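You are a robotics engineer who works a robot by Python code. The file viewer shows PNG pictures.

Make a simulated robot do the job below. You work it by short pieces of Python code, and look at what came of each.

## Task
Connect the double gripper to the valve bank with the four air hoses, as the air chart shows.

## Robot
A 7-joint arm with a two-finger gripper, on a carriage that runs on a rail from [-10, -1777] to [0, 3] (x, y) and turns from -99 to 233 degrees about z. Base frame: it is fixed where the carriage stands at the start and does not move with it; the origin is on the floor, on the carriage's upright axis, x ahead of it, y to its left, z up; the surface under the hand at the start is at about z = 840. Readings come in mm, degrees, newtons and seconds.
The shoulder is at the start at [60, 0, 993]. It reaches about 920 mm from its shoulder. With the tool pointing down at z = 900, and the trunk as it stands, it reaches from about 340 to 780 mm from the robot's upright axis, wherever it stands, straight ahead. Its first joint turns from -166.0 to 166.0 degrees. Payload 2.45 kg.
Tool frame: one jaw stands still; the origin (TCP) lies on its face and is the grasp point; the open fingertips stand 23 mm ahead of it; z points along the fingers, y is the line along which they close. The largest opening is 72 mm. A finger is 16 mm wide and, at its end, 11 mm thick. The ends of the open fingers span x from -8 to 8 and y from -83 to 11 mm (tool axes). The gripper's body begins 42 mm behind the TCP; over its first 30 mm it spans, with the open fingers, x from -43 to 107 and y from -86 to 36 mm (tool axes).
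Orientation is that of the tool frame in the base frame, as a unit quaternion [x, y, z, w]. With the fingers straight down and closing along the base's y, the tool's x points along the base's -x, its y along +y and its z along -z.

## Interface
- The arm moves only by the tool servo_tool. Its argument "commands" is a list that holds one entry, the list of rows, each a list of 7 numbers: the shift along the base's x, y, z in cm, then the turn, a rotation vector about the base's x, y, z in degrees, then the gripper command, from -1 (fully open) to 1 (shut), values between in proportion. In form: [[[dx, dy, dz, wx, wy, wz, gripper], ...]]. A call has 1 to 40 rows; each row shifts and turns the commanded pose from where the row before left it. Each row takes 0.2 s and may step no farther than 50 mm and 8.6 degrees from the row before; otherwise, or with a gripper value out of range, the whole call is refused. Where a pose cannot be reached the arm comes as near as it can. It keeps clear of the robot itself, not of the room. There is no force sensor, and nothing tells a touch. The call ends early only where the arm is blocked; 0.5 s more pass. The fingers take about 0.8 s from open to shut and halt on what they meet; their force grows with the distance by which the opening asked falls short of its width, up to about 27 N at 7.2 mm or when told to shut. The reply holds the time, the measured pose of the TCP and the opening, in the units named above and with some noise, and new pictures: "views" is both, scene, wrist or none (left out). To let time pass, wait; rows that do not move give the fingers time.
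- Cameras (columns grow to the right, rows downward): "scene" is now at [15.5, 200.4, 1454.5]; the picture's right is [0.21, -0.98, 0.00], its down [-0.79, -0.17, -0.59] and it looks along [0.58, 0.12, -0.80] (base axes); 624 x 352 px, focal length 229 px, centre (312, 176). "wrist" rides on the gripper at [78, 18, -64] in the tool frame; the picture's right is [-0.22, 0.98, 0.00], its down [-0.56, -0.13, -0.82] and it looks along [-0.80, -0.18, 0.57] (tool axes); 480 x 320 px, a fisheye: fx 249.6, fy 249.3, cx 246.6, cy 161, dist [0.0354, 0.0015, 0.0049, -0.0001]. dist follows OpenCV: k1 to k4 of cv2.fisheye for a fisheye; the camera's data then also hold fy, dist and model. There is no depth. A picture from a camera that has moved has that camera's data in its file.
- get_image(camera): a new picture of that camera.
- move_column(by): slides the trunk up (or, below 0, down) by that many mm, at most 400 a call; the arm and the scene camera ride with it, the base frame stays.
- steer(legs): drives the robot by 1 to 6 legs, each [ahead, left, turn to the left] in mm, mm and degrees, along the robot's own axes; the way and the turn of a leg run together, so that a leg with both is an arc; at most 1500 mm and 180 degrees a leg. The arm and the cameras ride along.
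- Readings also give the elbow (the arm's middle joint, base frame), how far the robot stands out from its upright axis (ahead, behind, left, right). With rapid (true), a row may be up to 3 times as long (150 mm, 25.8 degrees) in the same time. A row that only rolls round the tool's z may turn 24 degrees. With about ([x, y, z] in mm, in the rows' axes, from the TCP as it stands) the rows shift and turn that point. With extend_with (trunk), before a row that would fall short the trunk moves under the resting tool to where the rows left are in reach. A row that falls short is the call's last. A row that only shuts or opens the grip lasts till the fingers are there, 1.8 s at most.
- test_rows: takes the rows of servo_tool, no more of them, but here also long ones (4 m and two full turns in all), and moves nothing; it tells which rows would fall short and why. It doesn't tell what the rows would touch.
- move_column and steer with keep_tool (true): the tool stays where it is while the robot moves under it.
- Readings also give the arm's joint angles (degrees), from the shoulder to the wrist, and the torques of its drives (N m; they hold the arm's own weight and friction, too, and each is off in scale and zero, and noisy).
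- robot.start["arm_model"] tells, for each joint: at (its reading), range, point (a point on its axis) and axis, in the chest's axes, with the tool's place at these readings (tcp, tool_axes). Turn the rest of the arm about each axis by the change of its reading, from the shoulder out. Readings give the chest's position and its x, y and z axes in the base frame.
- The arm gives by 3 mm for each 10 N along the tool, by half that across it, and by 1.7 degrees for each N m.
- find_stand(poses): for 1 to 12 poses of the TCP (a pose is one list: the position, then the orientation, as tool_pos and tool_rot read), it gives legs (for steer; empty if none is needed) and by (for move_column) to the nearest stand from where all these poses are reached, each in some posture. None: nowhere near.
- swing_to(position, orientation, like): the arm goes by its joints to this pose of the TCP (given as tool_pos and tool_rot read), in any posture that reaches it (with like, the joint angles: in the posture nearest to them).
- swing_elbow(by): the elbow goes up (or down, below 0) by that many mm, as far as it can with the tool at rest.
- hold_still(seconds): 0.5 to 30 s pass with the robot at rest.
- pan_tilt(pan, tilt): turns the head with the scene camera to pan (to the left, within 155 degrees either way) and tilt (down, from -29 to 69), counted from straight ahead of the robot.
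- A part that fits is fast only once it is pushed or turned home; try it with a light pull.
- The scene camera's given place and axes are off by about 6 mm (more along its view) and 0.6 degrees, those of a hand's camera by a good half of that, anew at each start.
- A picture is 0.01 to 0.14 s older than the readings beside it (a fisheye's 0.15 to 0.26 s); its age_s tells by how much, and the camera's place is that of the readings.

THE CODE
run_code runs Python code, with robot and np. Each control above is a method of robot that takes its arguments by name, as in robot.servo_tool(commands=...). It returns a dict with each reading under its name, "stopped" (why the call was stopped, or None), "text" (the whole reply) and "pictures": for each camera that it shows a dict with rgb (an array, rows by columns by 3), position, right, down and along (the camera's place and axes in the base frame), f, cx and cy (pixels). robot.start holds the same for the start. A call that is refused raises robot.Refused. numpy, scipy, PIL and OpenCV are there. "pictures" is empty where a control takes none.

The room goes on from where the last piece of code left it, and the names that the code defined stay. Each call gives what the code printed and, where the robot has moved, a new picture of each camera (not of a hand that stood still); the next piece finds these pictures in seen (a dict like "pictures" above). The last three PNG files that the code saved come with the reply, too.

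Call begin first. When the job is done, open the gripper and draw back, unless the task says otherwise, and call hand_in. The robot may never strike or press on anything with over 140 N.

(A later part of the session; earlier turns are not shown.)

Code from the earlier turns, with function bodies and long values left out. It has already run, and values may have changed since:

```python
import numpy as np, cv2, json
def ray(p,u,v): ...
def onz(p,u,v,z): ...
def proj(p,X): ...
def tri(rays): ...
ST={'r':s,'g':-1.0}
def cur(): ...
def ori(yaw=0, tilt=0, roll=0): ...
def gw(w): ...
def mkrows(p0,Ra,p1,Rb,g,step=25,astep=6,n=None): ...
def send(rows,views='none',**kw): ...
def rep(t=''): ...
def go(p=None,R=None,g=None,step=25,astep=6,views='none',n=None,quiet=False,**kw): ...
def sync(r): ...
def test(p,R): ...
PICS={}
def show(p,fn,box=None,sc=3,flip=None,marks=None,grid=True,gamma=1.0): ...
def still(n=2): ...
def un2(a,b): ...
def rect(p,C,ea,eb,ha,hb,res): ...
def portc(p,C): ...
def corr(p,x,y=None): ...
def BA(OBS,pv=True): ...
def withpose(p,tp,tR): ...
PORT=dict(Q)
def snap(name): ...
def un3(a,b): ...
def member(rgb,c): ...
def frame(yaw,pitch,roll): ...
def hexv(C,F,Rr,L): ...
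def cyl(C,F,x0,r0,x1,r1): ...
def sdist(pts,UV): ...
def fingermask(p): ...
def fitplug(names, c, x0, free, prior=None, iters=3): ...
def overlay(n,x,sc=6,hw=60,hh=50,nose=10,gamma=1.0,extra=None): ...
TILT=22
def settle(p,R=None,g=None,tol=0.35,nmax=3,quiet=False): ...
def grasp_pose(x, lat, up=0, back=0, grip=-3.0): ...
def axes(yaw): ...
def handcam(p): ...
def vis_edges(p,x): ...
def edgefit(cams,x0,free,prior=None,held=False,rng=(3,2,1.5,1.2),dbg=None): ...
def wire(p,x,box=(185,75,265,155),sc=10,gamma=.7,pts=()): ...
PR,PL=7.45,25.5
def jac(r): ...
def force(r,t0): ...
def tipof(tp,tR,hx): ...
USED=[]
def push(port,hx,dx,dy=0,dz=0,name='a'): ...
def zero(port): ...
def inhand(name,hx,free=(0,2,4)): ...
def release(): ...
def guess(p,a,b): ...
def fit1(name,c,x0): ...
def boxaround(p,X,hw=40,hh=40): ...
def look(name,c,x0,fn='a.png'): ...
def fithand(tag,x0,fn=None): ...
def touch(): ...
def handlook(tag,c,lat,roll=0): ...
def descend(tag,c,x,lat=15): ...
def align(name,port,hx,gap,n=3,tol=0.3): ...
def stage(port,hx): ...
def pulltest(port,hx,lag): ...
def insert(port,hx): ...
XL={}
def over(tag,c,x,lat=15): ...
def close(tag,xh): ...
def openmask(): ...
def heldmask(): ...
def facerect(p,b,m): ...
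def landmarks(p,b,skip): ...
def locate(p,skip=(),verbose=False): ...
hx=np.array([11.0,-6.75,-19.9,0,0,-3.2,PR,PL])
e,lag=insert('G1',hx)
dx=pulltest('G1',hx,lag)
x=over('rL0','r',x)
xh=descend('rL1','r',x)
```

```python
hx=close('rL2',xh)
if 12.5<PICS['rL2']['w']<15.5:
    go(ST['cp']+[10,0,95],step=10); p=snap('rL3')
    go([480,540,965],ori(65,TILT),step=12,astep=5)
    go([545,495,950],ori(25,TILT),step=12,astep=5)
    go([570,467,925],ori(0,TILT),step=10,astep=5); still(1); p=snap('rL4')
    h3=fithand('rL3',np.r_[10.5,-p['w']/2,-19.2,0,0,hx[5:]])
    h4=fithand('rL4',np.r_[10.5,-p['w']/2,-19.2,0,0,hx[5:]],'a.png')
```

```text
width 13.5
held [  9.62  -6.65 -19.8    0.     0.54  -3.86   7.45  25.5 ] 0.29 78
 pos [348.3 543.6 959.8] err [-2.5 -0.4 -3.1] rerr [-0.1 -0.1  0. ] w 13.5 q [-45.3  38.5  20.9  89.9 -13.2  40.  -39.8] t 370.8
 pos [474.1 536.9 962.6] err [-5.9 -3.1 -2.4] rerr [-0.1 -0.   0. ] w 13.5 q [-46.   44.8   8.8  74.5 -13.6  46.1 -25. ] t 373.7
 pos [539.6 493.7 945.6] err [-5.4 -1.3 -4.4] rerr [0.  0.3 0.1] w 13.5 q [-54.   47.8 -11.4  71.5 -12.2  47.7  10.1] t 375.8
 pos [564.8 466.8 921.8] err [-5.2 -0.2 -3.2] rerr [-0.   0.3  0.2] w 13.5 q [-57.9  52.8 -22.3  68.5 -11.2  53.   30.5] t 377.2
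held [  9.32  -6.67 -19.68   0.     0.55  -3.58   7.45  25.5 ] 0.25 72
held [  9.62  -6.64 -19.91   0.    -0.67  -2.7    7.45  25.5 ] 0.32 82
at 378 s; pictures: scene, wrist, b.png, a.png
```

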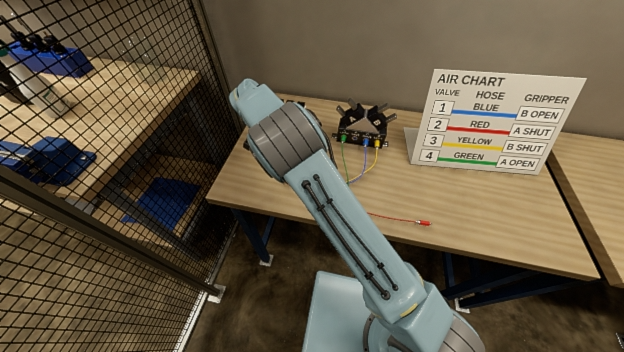

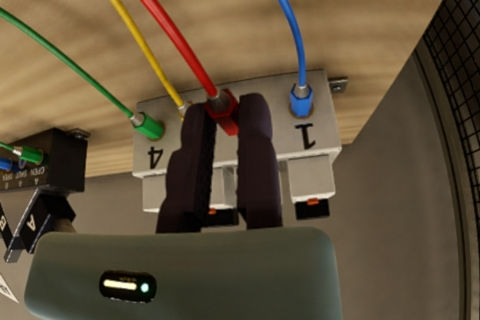

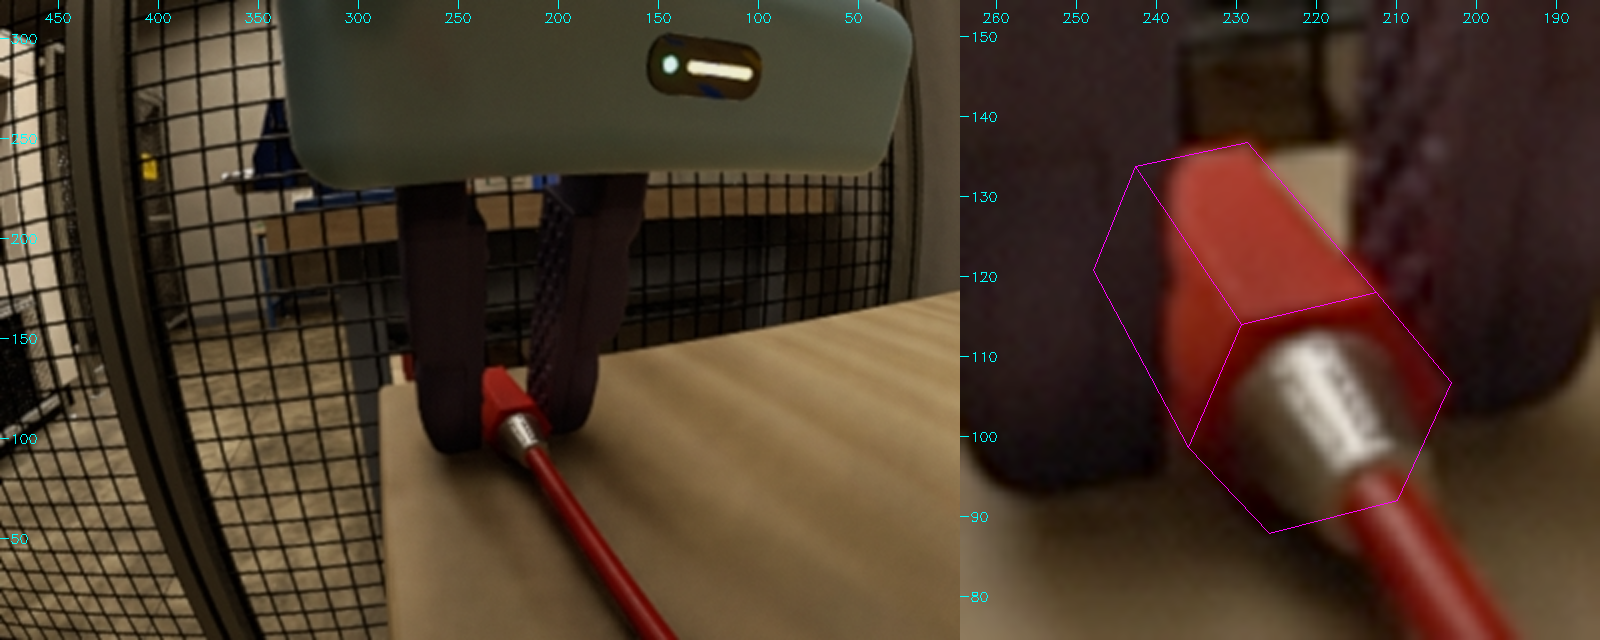

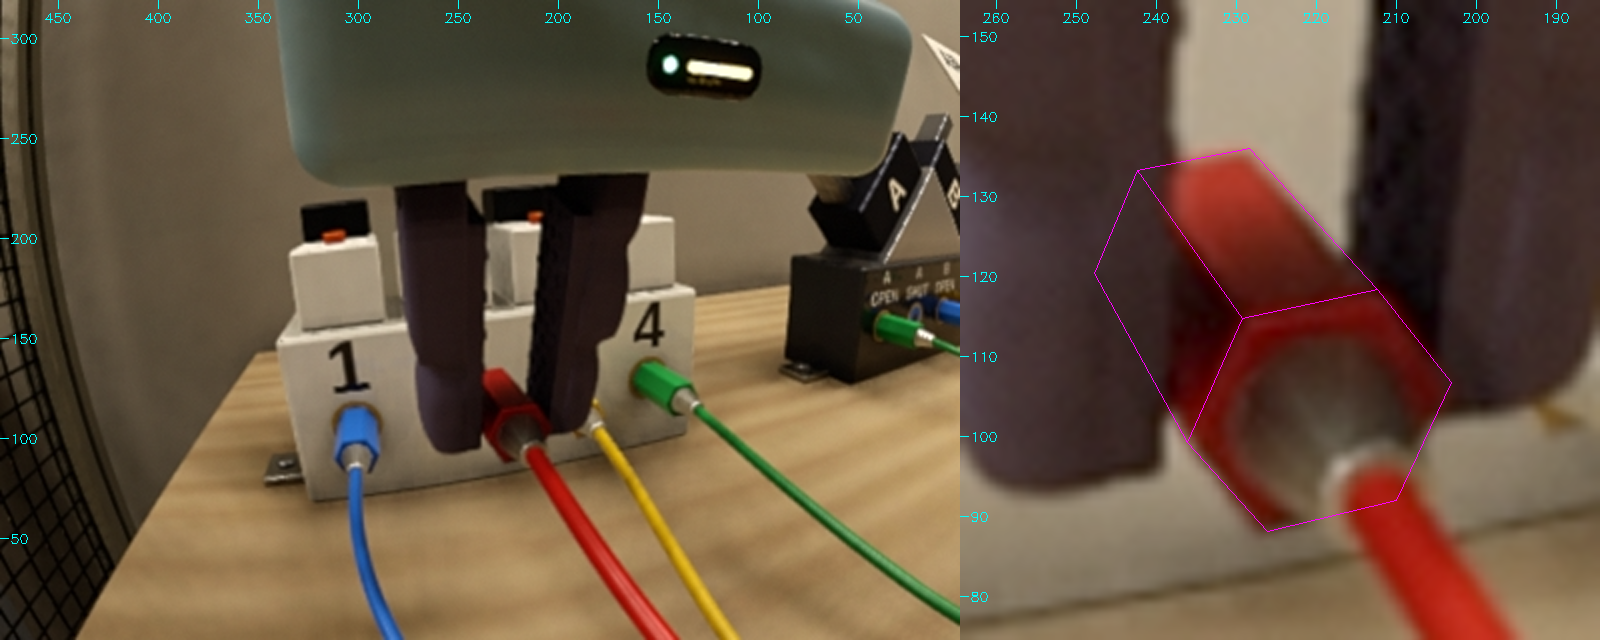

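```python
def pulltest(port,hx,lag):
    e0,l0,F=push(port,hx,-lag[0])
    e,lag,F=push(port,hx,-l0[0]-2.0)
    while F[0]<5.5 and lag[0]>-4.5 and e[0]>e0[0]-0.8: e,lag,F=push(port,hx,-1.0)
    with np.printoptions(precision=2): print('in hand',inhand('a',hx))
    e1=e
    e,lag,F=push(port,hx,F[0]/3.0); return e1[0]-e0[0]
hx=np.array([9.6,-6.7,-19.8,0,0,-3.4,PR,PL])
go([592,467,903],step=8)
stage('V2',hx); show(PICS['a'],'a.png',sc=2)
e,lag=insert('V2',hx)
show(PICS['a'],'b.png',(110,60,340,220),5,gamma=.7)
```

```text
pos [588.9 466.1 899.5] err [-3.1 -0.9 -3.5] rerr [-0.1  0.3  0.3] w 13.5 q [-55.4  56.5 -21.4  64.3 -10.7  53.   29.4] t 379.1
 pos [600.7 465.6 894. ] err [-4.5 -1.  -2.6] rerr [-0.2  0.3  0.2] w 13.5 q [-54.   58.3 -21.1  61.6 -10.7  53.8  28.4] t 380.2
  marks ['txt1', 'txt4'] corr [ 0.22 -0.88 -0.49  0.02  0.   -0.01] cost 0.5
tip-port [-9.04 -0.96 -0.21] cp [605.17 466.65 896.65] rot [-0.13  0.33  0.19]
  marks ['txt1', 'txt4'] corr [ 1.15  0.08 -0.05  0.    0.    0.02] cost 0.6
tip-port [-3.   -0.49  1.14] cp [611.21 467.36 896.86] rot [-0.16  0.32  0.22]
  marks ['txt1', 'txt4'] corr [ 0.48 -0.02 -0.55  0.03  0.    0.  ] cost 0.3
tip-port [-2.97 -0.49 -0.37] cp [611.2  467.6  895.72] rot [-0.13  0.33  0.21]
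  marks ['txt1', 'txt4'] corr [ 0.54 -0.01 -0.49  0.03  0.    0.  ] cost 0.3
tip-port [-2.92 -0.49 -0.31] cp [611.18 467.85 896.08] rot [-0.13  0.33  0.21]
cpx 612.7 tip-port [-1.4  0.   0.2] lag [-0.  -0.5 -0.5] F [-0.1  0.  -0.1] rot [-0.2  0.3  0.2] w 13.5
cpx 614.2 tip-port [-0.4  0.1 -0.9] lag [ 0.5 -0.6  0.6] F [ 0.6  0.3 -0.6] rot [-0.2  0.2  0.2] w 13.5
cpx 615.7 tip-port [ 0.6 -0.1 -0.4] lag [ 1.  -0.5  0.1] F [-0.8 -1.4  0.9] rot [-0.2  0.2  0.1] w 13.5
cpx 617.2 tip-port [ 1.7 -0.1 -0.3] lag [ 1.3 -0.5  0. ] F [-2.2 -2.4 -0. ] rot [-0.2  0.3  0. ] w 13.5
cpx 618.7 tip-port [ 2.5 -0.1 -0.3] lag [ 2.1 -0.5 -0. ] F [-3.  -2.2 -0.7] rot [-0.2  0.3 -0. ] w 13.5
cpx 620.2 tip-port [ 3.1 -0.1 -0.3] lag [ 2.8 -0.5 -0.2] F [-5.  -2.9 -0.8] rot [-0.2  0.6  0. ] w 13.5
cpx 621.7 tip-port [ 4.5 -0.1 -0.3] lag [ 2.9 -0.6 -0.1] F [-8.3 -4.5 -0.4] rot [-0.3  0.6 -0.2] w 13.5
cpx 623.2 tip-port [ 4.9 -0.2 -0.3] lag [ 4.  -0.6 -0.2] F [-10.1  -5.1  -0.4] rot [-0.3  0.7 -0.2] w 13.5
cpx 624.7 tip-port [ 5.4 -0.1 -0.3] lag [ 5.  -0.6 -0.3] F [-11.9  -5.6  -0.2] rot [-0.3  0.8 -0.2] w 13.5
cpx 626.2 tip-port [ 7.8 -0.1 -0.3] lag [ 4.  -0.7 -0.3] F [-9.5 -4.2 -0.3] rot [-0.3  0.9 -0.2] w 13.5
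cpx 627.7 tip-port [ 9.7 -0.1 -0.3] lag [ 3.6 -0.7 -0.3] F [-10.9  -5.8   1.8] rot [-0.3  0.8 -0.3] w 13.5
cpx 629.2 tip-port [ 9.8 -0.1 -0.2] lag [ 5.  -0.6 -0.4] F [-13.5  -5.    0. ] rot [-0.3  0.9 -0.1] w 13.5
cpx 630.7 tip-port [10.1 -0.1 -0.3] lag [ 6.2 -0.8 -0.4] F [-16.2  -7.5  -0.4] rot [-0.4  1.  -0.4] w 13.5
bottomed
in hand [  9.22  -6.7  -19.57   0.     2.68  -3.4    7.45  25.5 ]
at 393 s; pictures: scene, wrist, a.png, b.png
```

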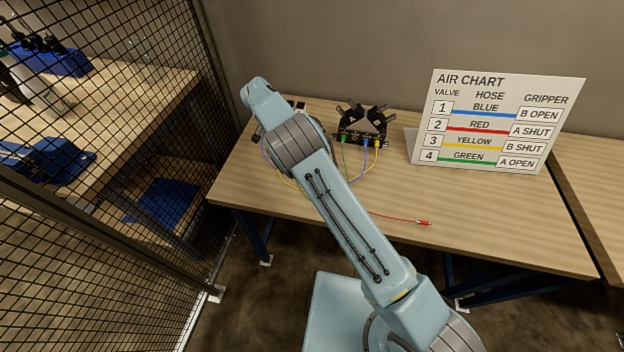

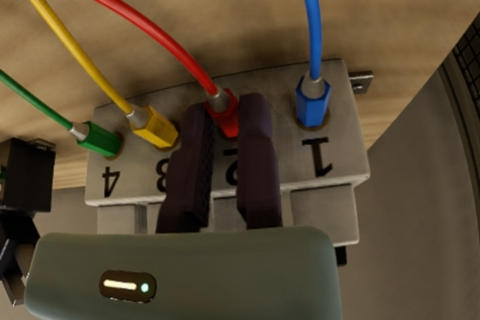

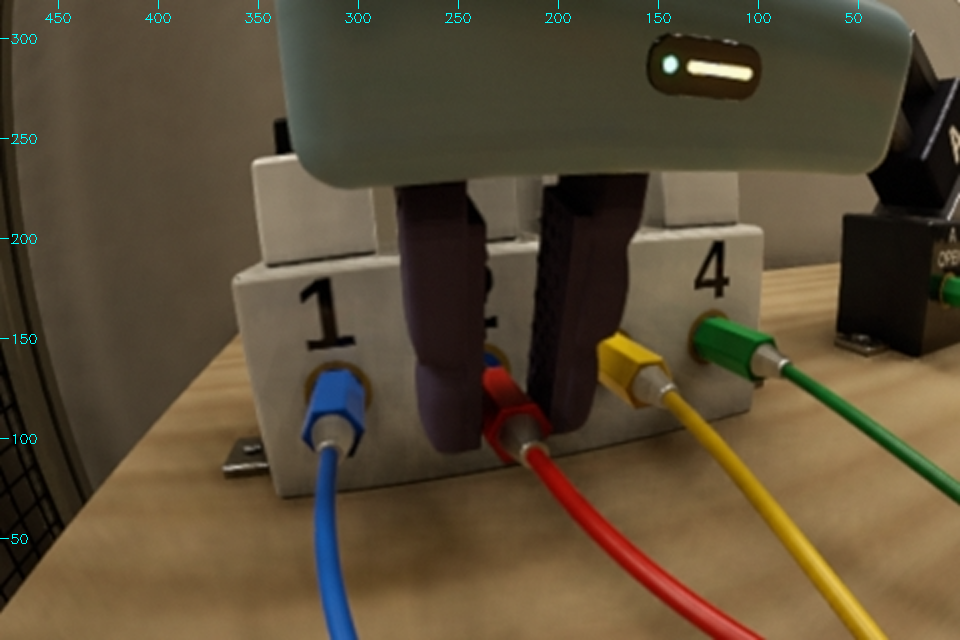

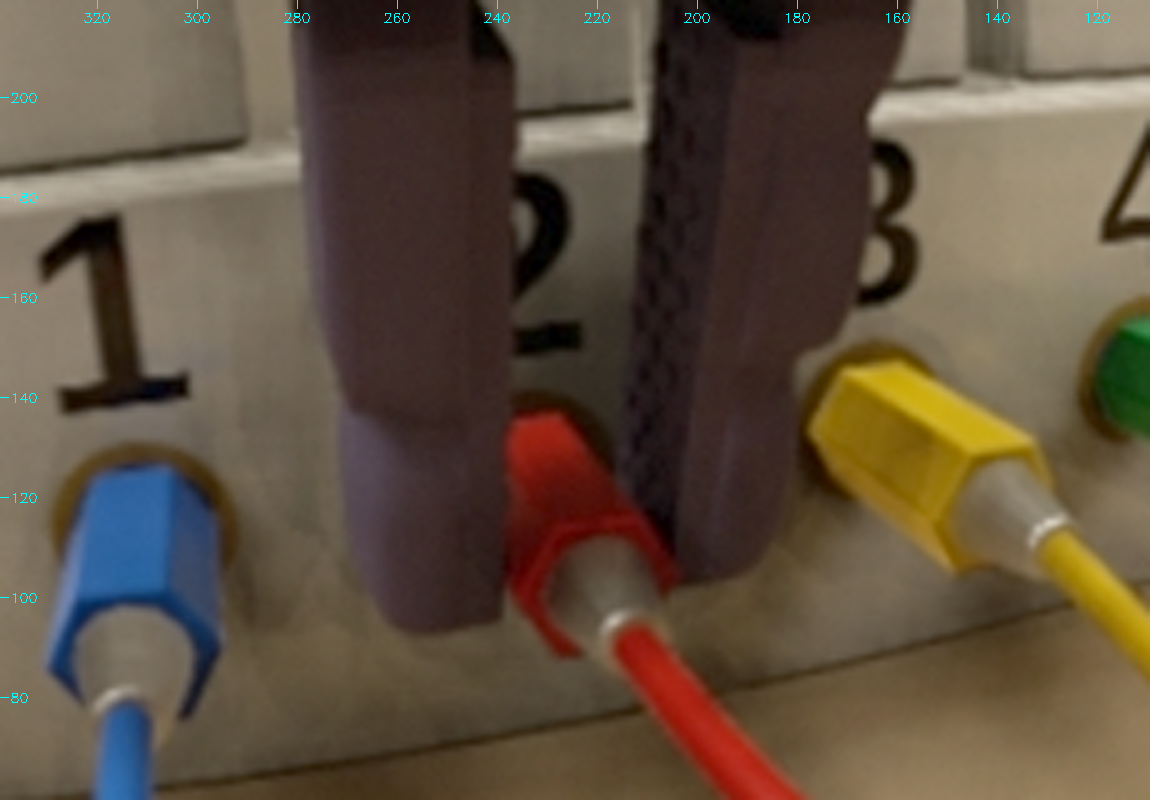

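```python
dx=pulltest('V2',hx,lag); print('moved',dx)
if dx>-0.6:
    release(); USED.append('V2')
    go([470,250,1000],ori(-30,10),step=30)
    go([410,-10,935],ori(-88,10),gw(32),step=25); p=snap('r13'); show(p,'b.png')
```

```text
cpx 624.5 tip-port [ 9.9 -0.1 -0.2] lag [ 0.4 -0.4 -0.2] F [-2.2 -1.2 -0.3] rot [-0.2  0.4  0.1] w 13.5
cpx 622.1 tip-port [ 9.8 -0.1 -0.1] lag [-1.8 -0.4 -0.1] F [ 2.9 -1.2 -1. ] rot [-0.2  0.2  0.2] w 13.5
cpx 621.1 tip-port [ 9.9 -0.1 -0.2] lag [-2.8 -0.4  0. ] F [ 6.4 -0.1 -1.2] rot [-0.2 -0.   0.2] w 13.5
in hand [  9.98  -6.7  -19.63   0.     2.19  -3.4    7.45  25.5 ]
cpx 623.2 tip-port [ 9.8 -0.1 -0.1] lag [-0.6 -0.4 -0.1] F [ 2.6 -1.7 -0.5] rot [-0.2  0.2  0.2] w 13.5
moved -0.061649575677279245
 pos [571.1 467.2 946.7] err [-3.1 -4.1 -4.4] rerr [-0.2  0.2  0.1] w 22.3 q [-57.4  51.8 -22.4  65.7 -12.8  57.2  28.8] t 400.4
 pos [465.6 247.3 998.2] err [-4.4 -2.7 -1.8] rerr [0.  0.  0.3] w 22.3 q [-60.1  25.  -33.2 107.7  -7.5  53.7  41. ] t 402.7
 pos [402.8 -10.1 931.5] err [-7.2 -0.1 -3.5] rerr [ 0.3 -0.2  0.4] w 31.5 q [-44.9  22.4 -49.9 134.5   5.5  35.3  63.4] t 405.3
at 406 s; pictures: scene, wrist, b.png
```

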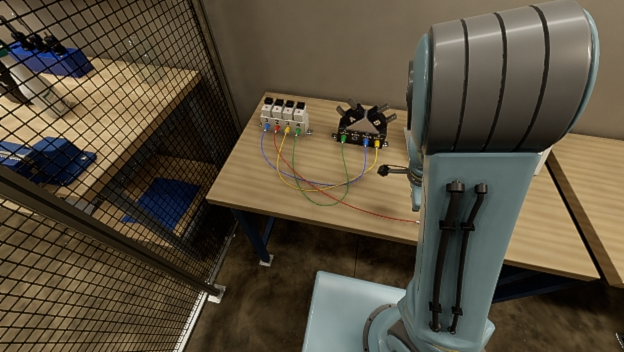

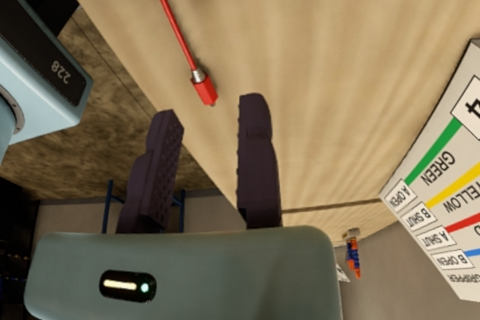

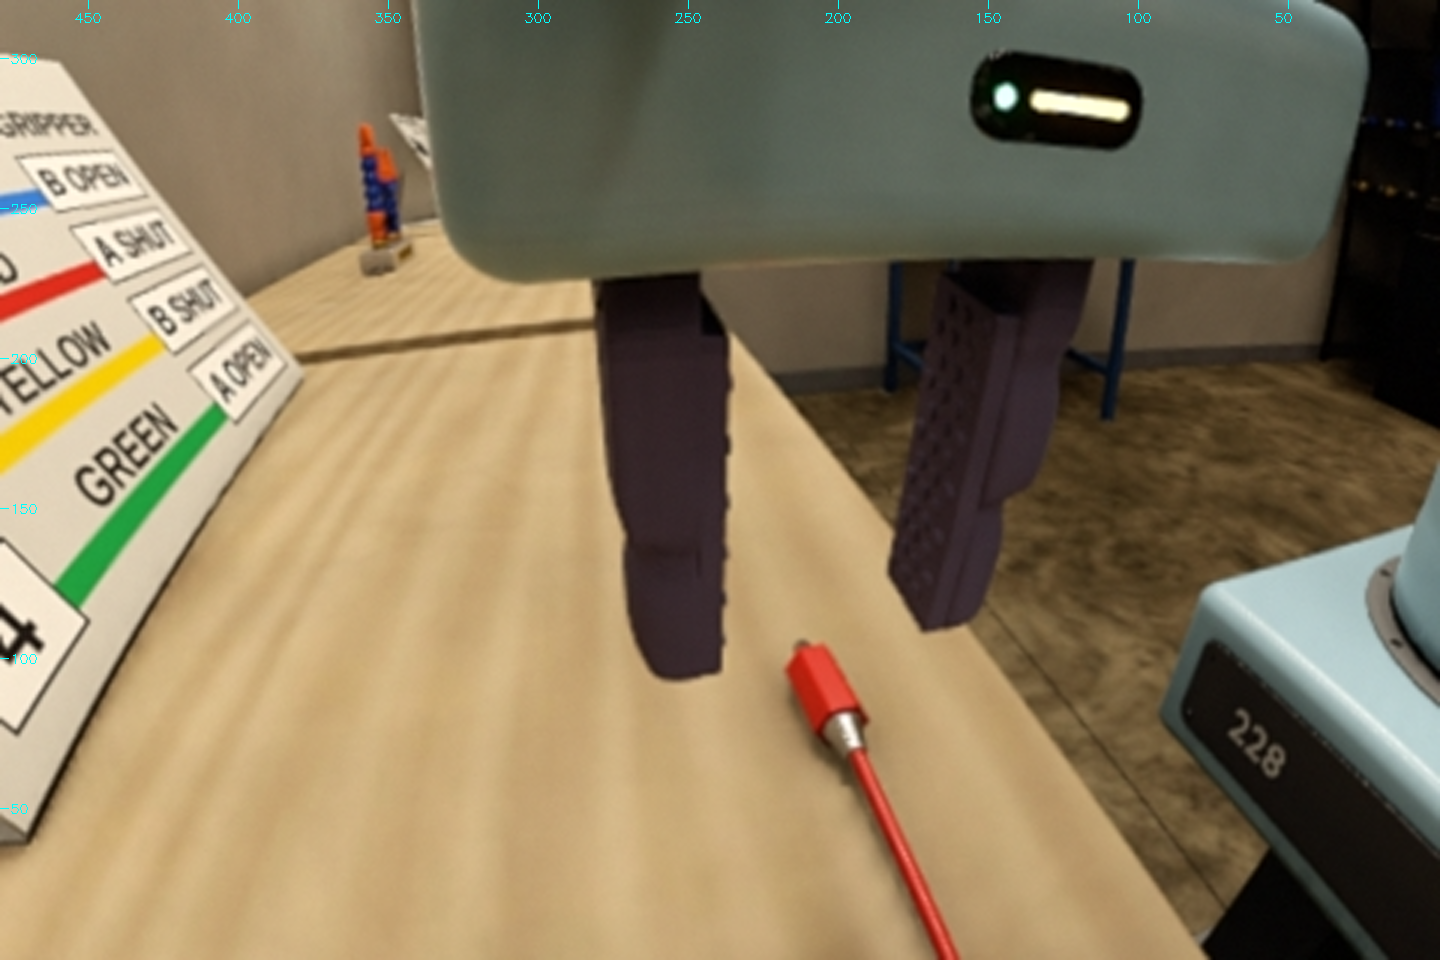

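```python
ST['cp']=cur()[0].copy()
x=fit1('r13','r',guess(PICS['r13'],(826,685),(856,752))); x[5]=0
print(test(*grasp_pose(x,8,-3)))
x=over('rR0','r',x)
xh=descend('rR1','r',x); rep()
with np.printoptions(precision=2): print(*edgefit([PICS['h']],xh,[0,1,2,3,5],rng=(2,1.5,1.2)))
```

```text
r13 r [367.27 -60.77 -87.37] 0.18 edge [367.01 -60.58 -88.04   2.23] 0.28 108
every row is in reach
[381.5 -44.9 895.3] every row is in reach
 pos [384.  -44.6 894.6] err [ 2.5  0.3 -0.7] rerr [0.3 0.1 0.1] w 31.5 q [-47.5  31.4 -54.  140.2   4.7  21.8  71. ] t 407.3
rR0 r [366.98 -61.37 -88.6 ] 0.15 edge [366.92 -61.44 -88.74   2.49] 0.2 126
  touch [(np.float64(868.2), np.float64(1.6)), (np.float64(867.2), np.float64(0.9)), (np.float64(866.2), np.float64(-0.5)), (np.float64(865.2), np.float64(1.4)), (np.float64(864.2), np.float64(-0.2)), (np.float64(863.2), np.float64(1.0)), (np.float64(862.2), np.float64(6.5))] z 865.2
in hand frame [  9.28 -14.52 -18.7   -0.55   0.     2.35   7.45  25.5 ] 0.33 136
 pos [381.5 -51.8 866.1] err [ 1.8 -1.8  1. ] rerr [0.4 0.1 0.5] w 31.5 q [-41.4  34.5 -47.5 141.4   9.4  15.3  71.2] t 416.0
[ 12.35 -15.49 -20.    -0.2    0.     1.58   7.45  25.5 ] 0.22725869517146613 158
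at 416 s; pictures: scene, wrist, c.png, a.png
```

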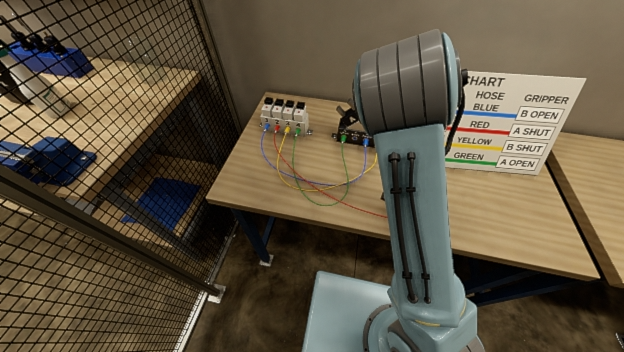

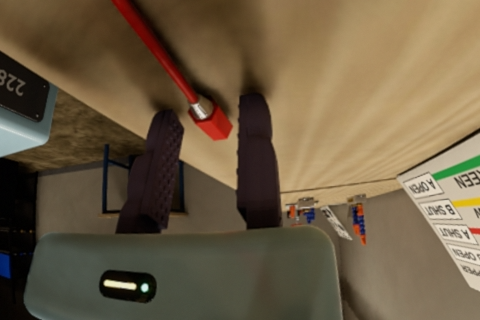

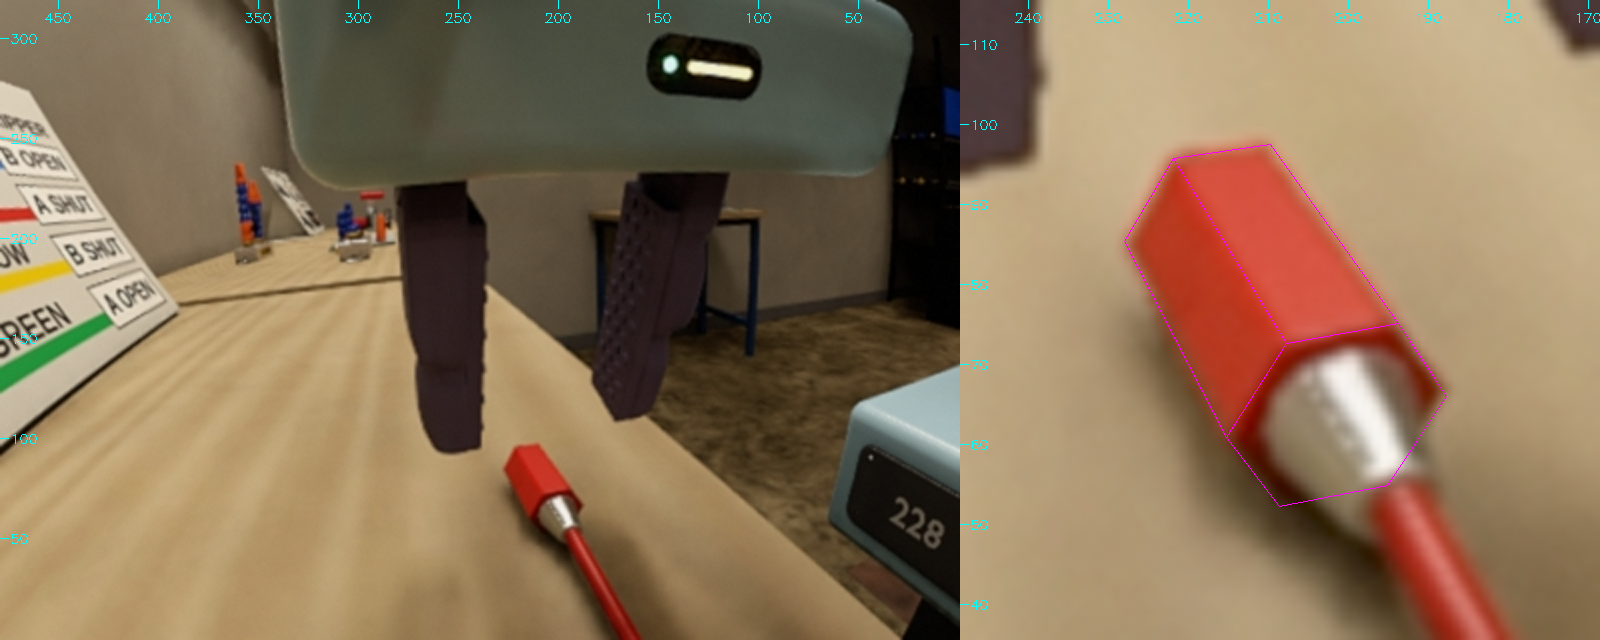

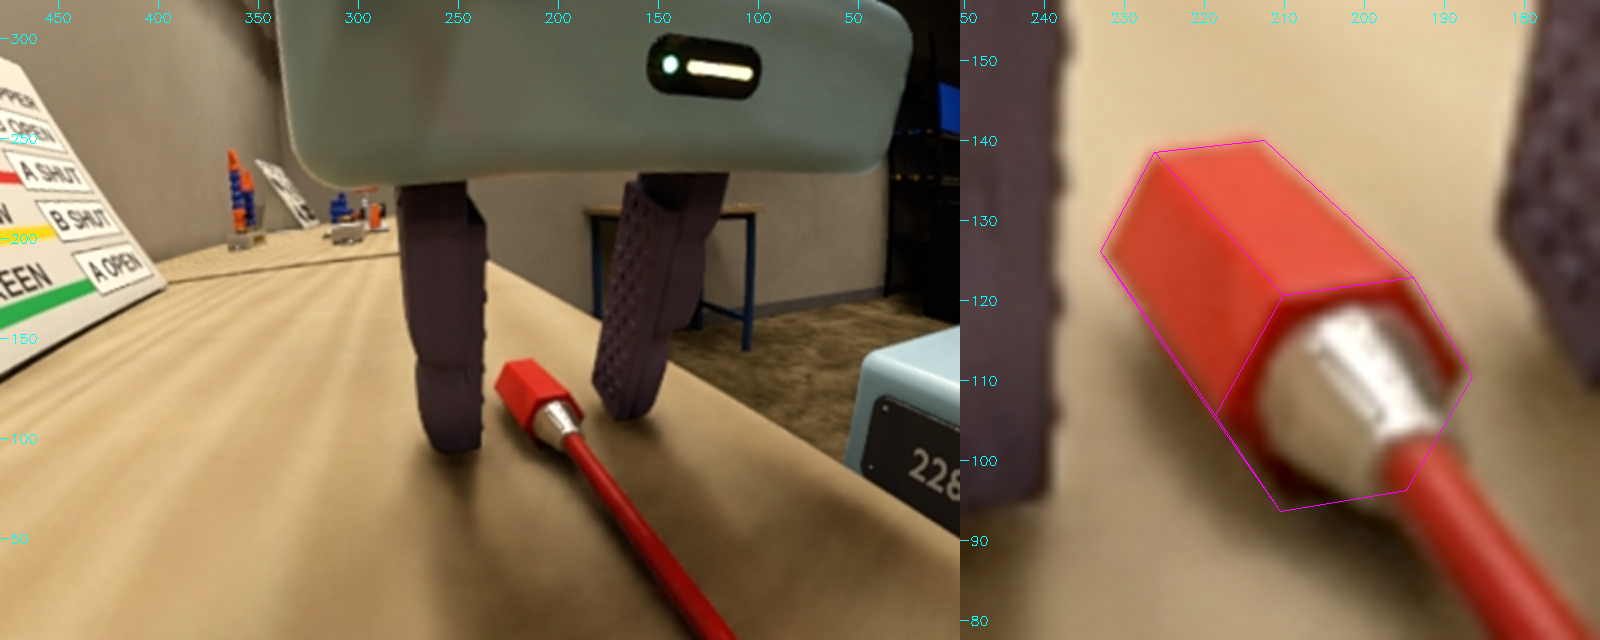

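```python
go(ST['cp']+[0,0,-0.7],quiet=True); xh=handlook('rR1','r',15)
hx=close('rR2',xh)
if 12.5<PICS['rR2']['w']<15.5:
    go(ST['cp']+[25,8,70],step=10); p=snap('rR3')
    go([500,35,950],ori(-60,TILT),step=14,astep=5)
    go([550,130,945],ori(-15,TILT),step=12,astep=5)
    go([568,176,925],ori(0,TILT),step=12,astep=5); still(1); p=snap('rR4')
    h3=fithand('rR3',np.r_[10.5,-p['w']/2,-19.2,0,0,hx[5:]])
    h4=fithand('rR4',np.r_[10.5,-p['w']/2,-19.2,0,0,hx[5:]],'a.png')
```

```text
in hand frame [ 11.32 -15.21 -18.7   -0.52   0.     1.26   7.45  25.5 ] 0.22 158
width 13.5
held [  8.6   -6.75 -19.04   0.     0.16   0.42   7.45  25.5 ] 0.29 76
 pos [399.8 -44.9 934.8] err [ 2.  -0.4  0.4] rerr [0.4 0.  0.7] w 13.5 q [-53.1  28.7 -61.3 135.2  -1.3  32.5  69.9] t 422.7
 pos [504.   34.4 952. ] err [ 4.  -0.6  2. ] rerr [0.  0.3 0.3] w 13.5 q [-49.8  30.2 -48.1 119.5  -5.4  35.3  55.2] t 425.3
 pos [552.5 130.  946.2] err [2.5 0.  1.2] rerr [-0.   0.   0.1] w 13.5 q [-37.9  28.3 -24.6 113.8  -7.3  24.8  27.3] t 427.8
 pos [570.6 175.7 925.6] err [ 2.6 -0.3  0.6] rerr [-0.   0.2  0.2] w 13.5 q [-31.8  31.5 -13.7 109.8  -7.1  22.   16.8] t 429.2
held [  8.58  -6.78 -19.02   0.     0.16  -1.77   7.45  25.5 ] 0.26 77
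held [  9.55  -6.77 -18.77   0.     0.64  -1.83   7.45  25.5 ] 0.31 78
at 430 s; pictures: scene, wrist, b.png, a.png
```

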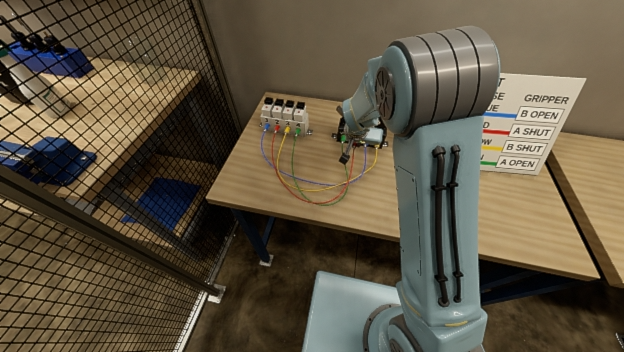

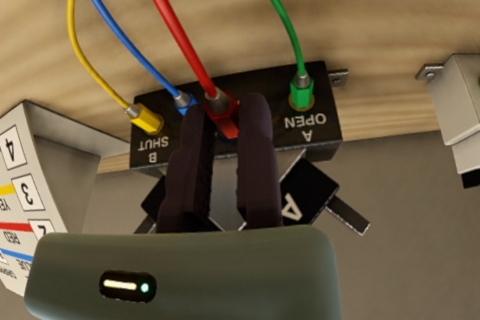

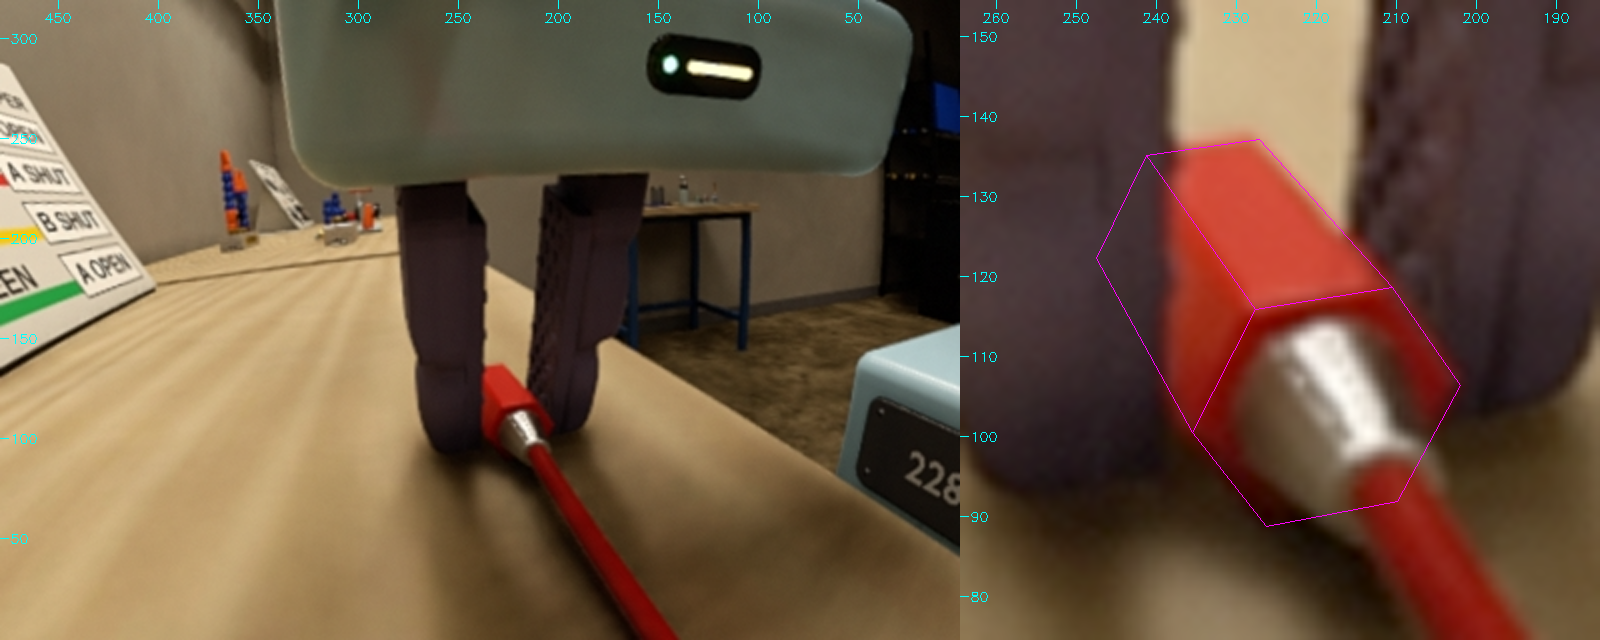

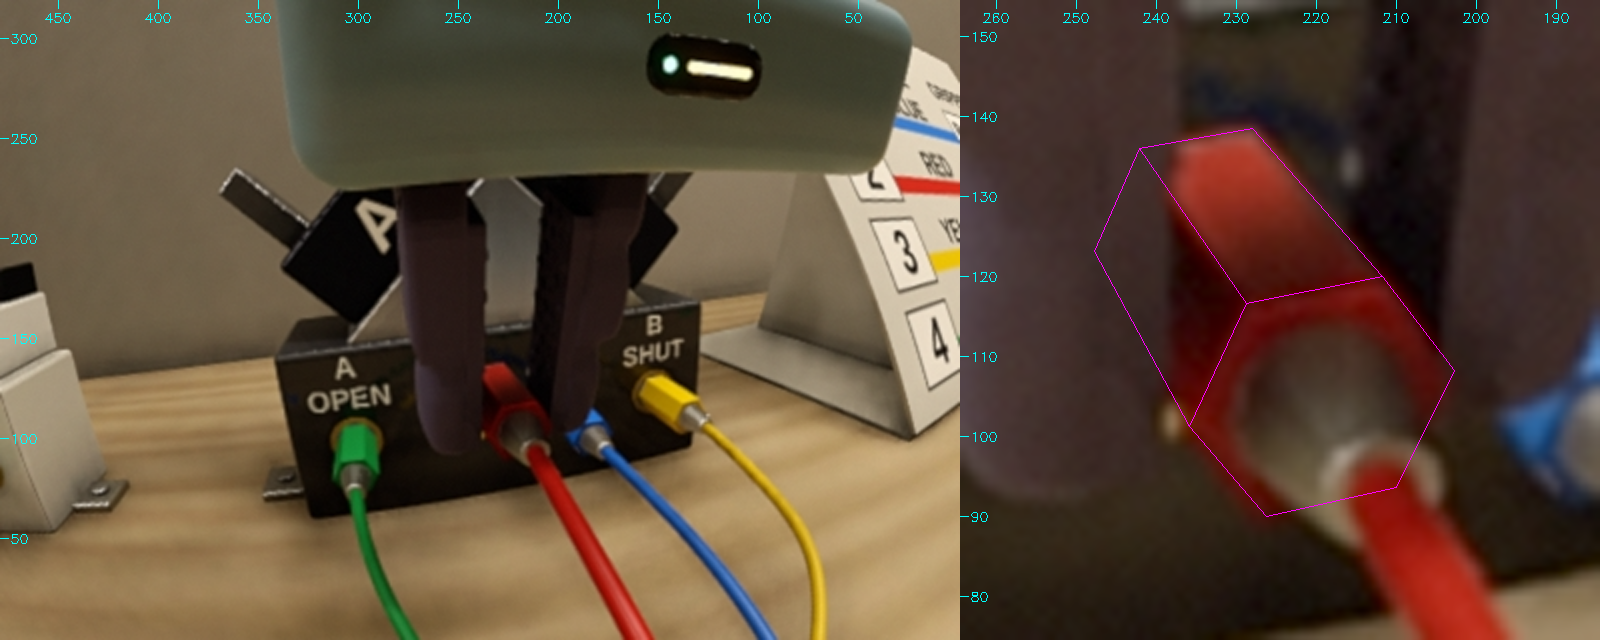

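```python
hx=np.array([8.8,-6.77,-19.0,0,0,-1.5,PR,PL])
go([588,175,900],step=8)
stage('G2',hx); show(PICS['a'],'a.png',sc=2)
e,lag=insert('G2',hx)
show(PICS['a'],'b.png',(110,60,340,220),5,gamma=.7)
```

```text
pos [590.3 174.3 900.2] err [ 2.3 -0.7  0.2] rerr [-0.   0.3  0.2] w 13.5 q [-29.5  35.9 -12.3 106.9  -6.   20.1  16.2] t 431.1
 pos [601.1 176.7 892.4] err [1.9 0.4 0.1] rerr [-0.   0.3  0.2] w 13.5 q [-28.8  37.7 -11.8 104.8  -5.9  20.3  15.9] t 432.0
  marks ['txt1', 'txt4'] corr [ 0.11 -1.12 -0.2  -0.02  0.   -0.01] cost 0.6
tip-port [-7.97  0.07 -0.65] cp [599.2  176.31 892.28] rot [-0.06  0.33  0.22]
  marks ['txt1', 'txt4'] corr [-0.72  1.4   0.5  -0.02 -0.    0.  ] cost 1.3
tip-port [-3.5  -0.11  0.75] cp [604.16 175.99 892.93] rot [-0.06  0.32  0.23]
  marks ['txt1', 'txt4'] corr [ 0.33 -0.5   0.95 -0.02 -0.01  0.  ] cost 0.6
tip-port [-2.54  0.1   0.8 ] cp [604.66 175.85 892.18] rot [-0.06  0.32  0.23]
  marks ['txt1', 'txt4'] corr [ 0.17  0.65  1.56 -0.01 -0.01  0.01] cost 1.3
tip-port [-3.2  -0.65 -0.09] cp [604.2  175.51 891.38] rot [-0.06  0.31  0.23]
cpx 605.7 tip-port [-2.  -0.4 -0.1] lag [ 0.3 -0.2 -0. ] F [-0.3 -0.   0.3] rot [-0.1  0.3  0.2] w 13.5
cpx 607.2 tip-port [-0.9 -1.1 -0.1] lag [0.7 0.5 0. ] F [-0.1 -0.   0.3] rot [-0.1  0.3  0.2] w 13.5
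cpx 608.7 tip-port [ 0.6 -0.3 -0.4] lag [ 0.7 -0.4  0.3] F [ 0.1  1.2 -1.4] rot [-0.   0.3  0.2] w 13.5
cpx 610.2 tip-port [ 1.6 -0.3 -0.4] lag [ 1.2 -0.2  0.3] F [-2.2  2.  -0.3] rot [0.  0.3 0.3] w 13.5
cpx 611.7 tip-port [ 2.5 -0.3 -0.4] lag [ 1.8 -0.3  0.3] F [-3.5  1.7 -0.1] rot [0.  0.3 0.2] w 13.5
cpx 613.2 tip-port [ 3.3 -0.3 -0.4] lag [ 2.5 -0.3  0.3] F [-5.9  1.2  2.2] rot [-0.   0.3  0.3] w 13.5
cpx 614.7 tip-port [ 4.5 -0.3 -0.4] lag [ 2.6 -0.4  0.1] F [-8.   0.6  0.3] rot [-0.   0.7  0.1] w 13.5
cpx 616.2 tip-port [ 5.  -0.3 -0.4] lag [ 3.7 -0.4  0.1] F [-10.9   0.2   0.6] rot [-0.1  0.7  0.1] w 13.5
cpx 617.7 tip-port [ 5.2 -0.4 -0.3] lag [ 5.  -0.1 -0. ] F [-11.1   2.4  -0.5] rot [0.  0.8 0.5] w 13.5
cpx 619.2 tip-port [ 5.9 -0.4 -0.4] lag [ 5.7 -0.2 -0.1] F [-14.    2.2   0.1] rot [0.  0.9 0.4] w 13.5
cpx 620.7 tip-port [ 9.1 -0.4 -0.4] lag [ 4.1 -0.1  0.1] F [-10.2   3.   -0. ] rot [0.  0.8 0.4] w 13.5
cpx 622.2 tip-port [10.1 -0.4 -0.5] lag [ 4.5 -0.3  0.1] F [-11.9   2.8   0.2] rot [-0.   0.8  0.2] w 13.5
cpx 623.7 tip-port [10.2 -0.4 -0.5] lag [ 5.9 -0.4  0.1] F [-16.7   2.2   0.7] rot [-0.   0.9 -0. ] w 13.5
cpx 625.2 tip-port [10.  -0.4 -0.5] lag [ 7.5 -0.3 -0.1] F [-19.6   1.4   0.6] rot [-0.   1.3  0. ] w 13.5
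bottomed
in hand [  9.49  -6.77 -18.81   0.     0.55  -1.5    7.45  25.5 ]
at 446 s; pictures: scene, wrist, a.png, b.png
```

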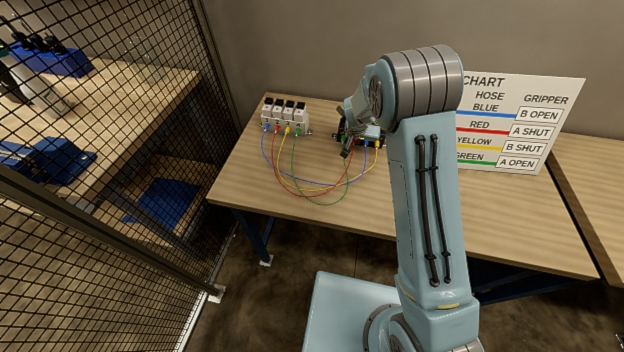

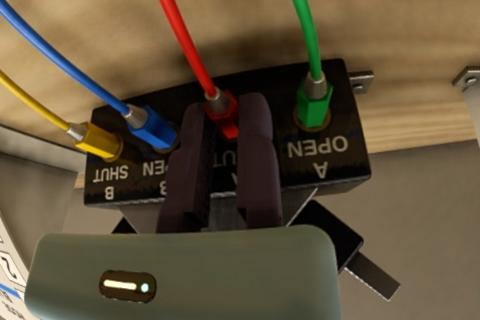

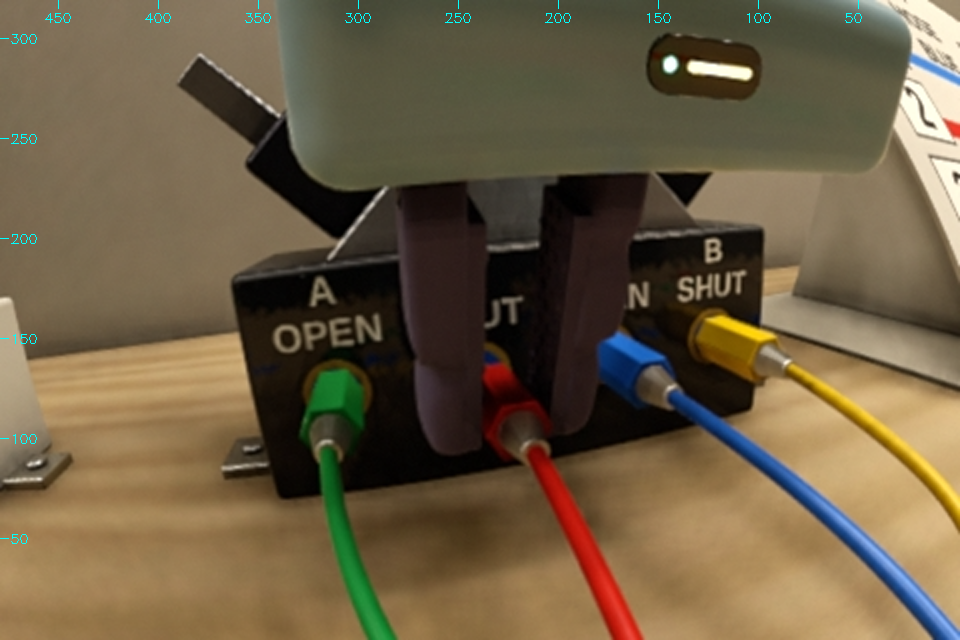

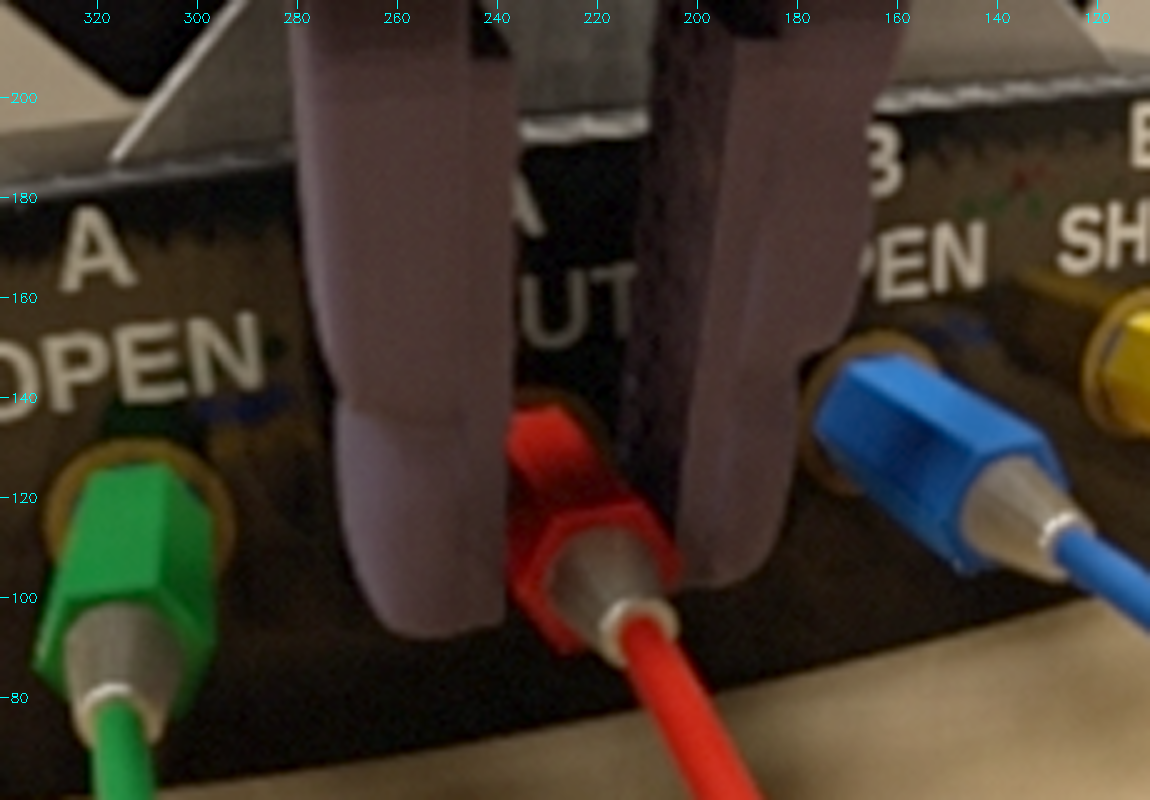

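```python
dx=pulltest('G2',hx,lag); print('moved',dx)
if dx>-0.6:
    go(g=gw(23),quiet=True); go(ST['cp']+[0,3.5,0],quiet=True); USED.append('G2')
    cpG2=ST['cp'].copy()
    go(ST['cp']+[-14,0,34],step=8,quiet=True)
    go(cpG2+[-16,40,34],step=10,quiet=True)
    go(cpG2+[-2.5,40,0],step=6)
    p=snap('a'); tp,tR=locate(p,USED,True); print(PORT['G1']-[12.75,0,0]-tp)
    show(p,'a.png')
```

```text
cpx 617.7 tip-port [10.2 -0.4 -0.4] lag [ 0.1 -0.3  0.3] F [ 1.   1.1 -1.7] rot [-0.   0.3  0.1] w 13.5
cpx 615.6 tip-port [10.1 -0.4 -0.4] lag [-1.7 -0.2  0.4] F [ 6.4  1.6 -1.5] rot [ 0.  -0.   0.4] w 13.5
in hand [  9.62  -6.77 -18.82   0.     0.73  -1.5    7.45  25.5 ]
cpx 617.7 tip-port [ 9.9 -0.4 -0.4] lag [ 0.4 -0.1  0.2] F [-0.6  2.6 -2.8] rot [0.1 0.4 0.5] w 13.5
moved -0.12175215680792917
 pos [616.8 216.9 891.5] err [ 1.6 -2.1  0.1] rerr [ 0.1 -0.   0.2] w 22.6 q [-32.8  40.9 -13.   98.3  -6.8  24.6  18.3] t 454.7
  marks ['txt3', 'txt4'] corr [ 0.54  0.64  0.39  0.02 -0.    0.  ] cost 0.5
[ 11.3  -8.7 -19. ]
at 455 s; pictures: scene, wrist, a.png
```

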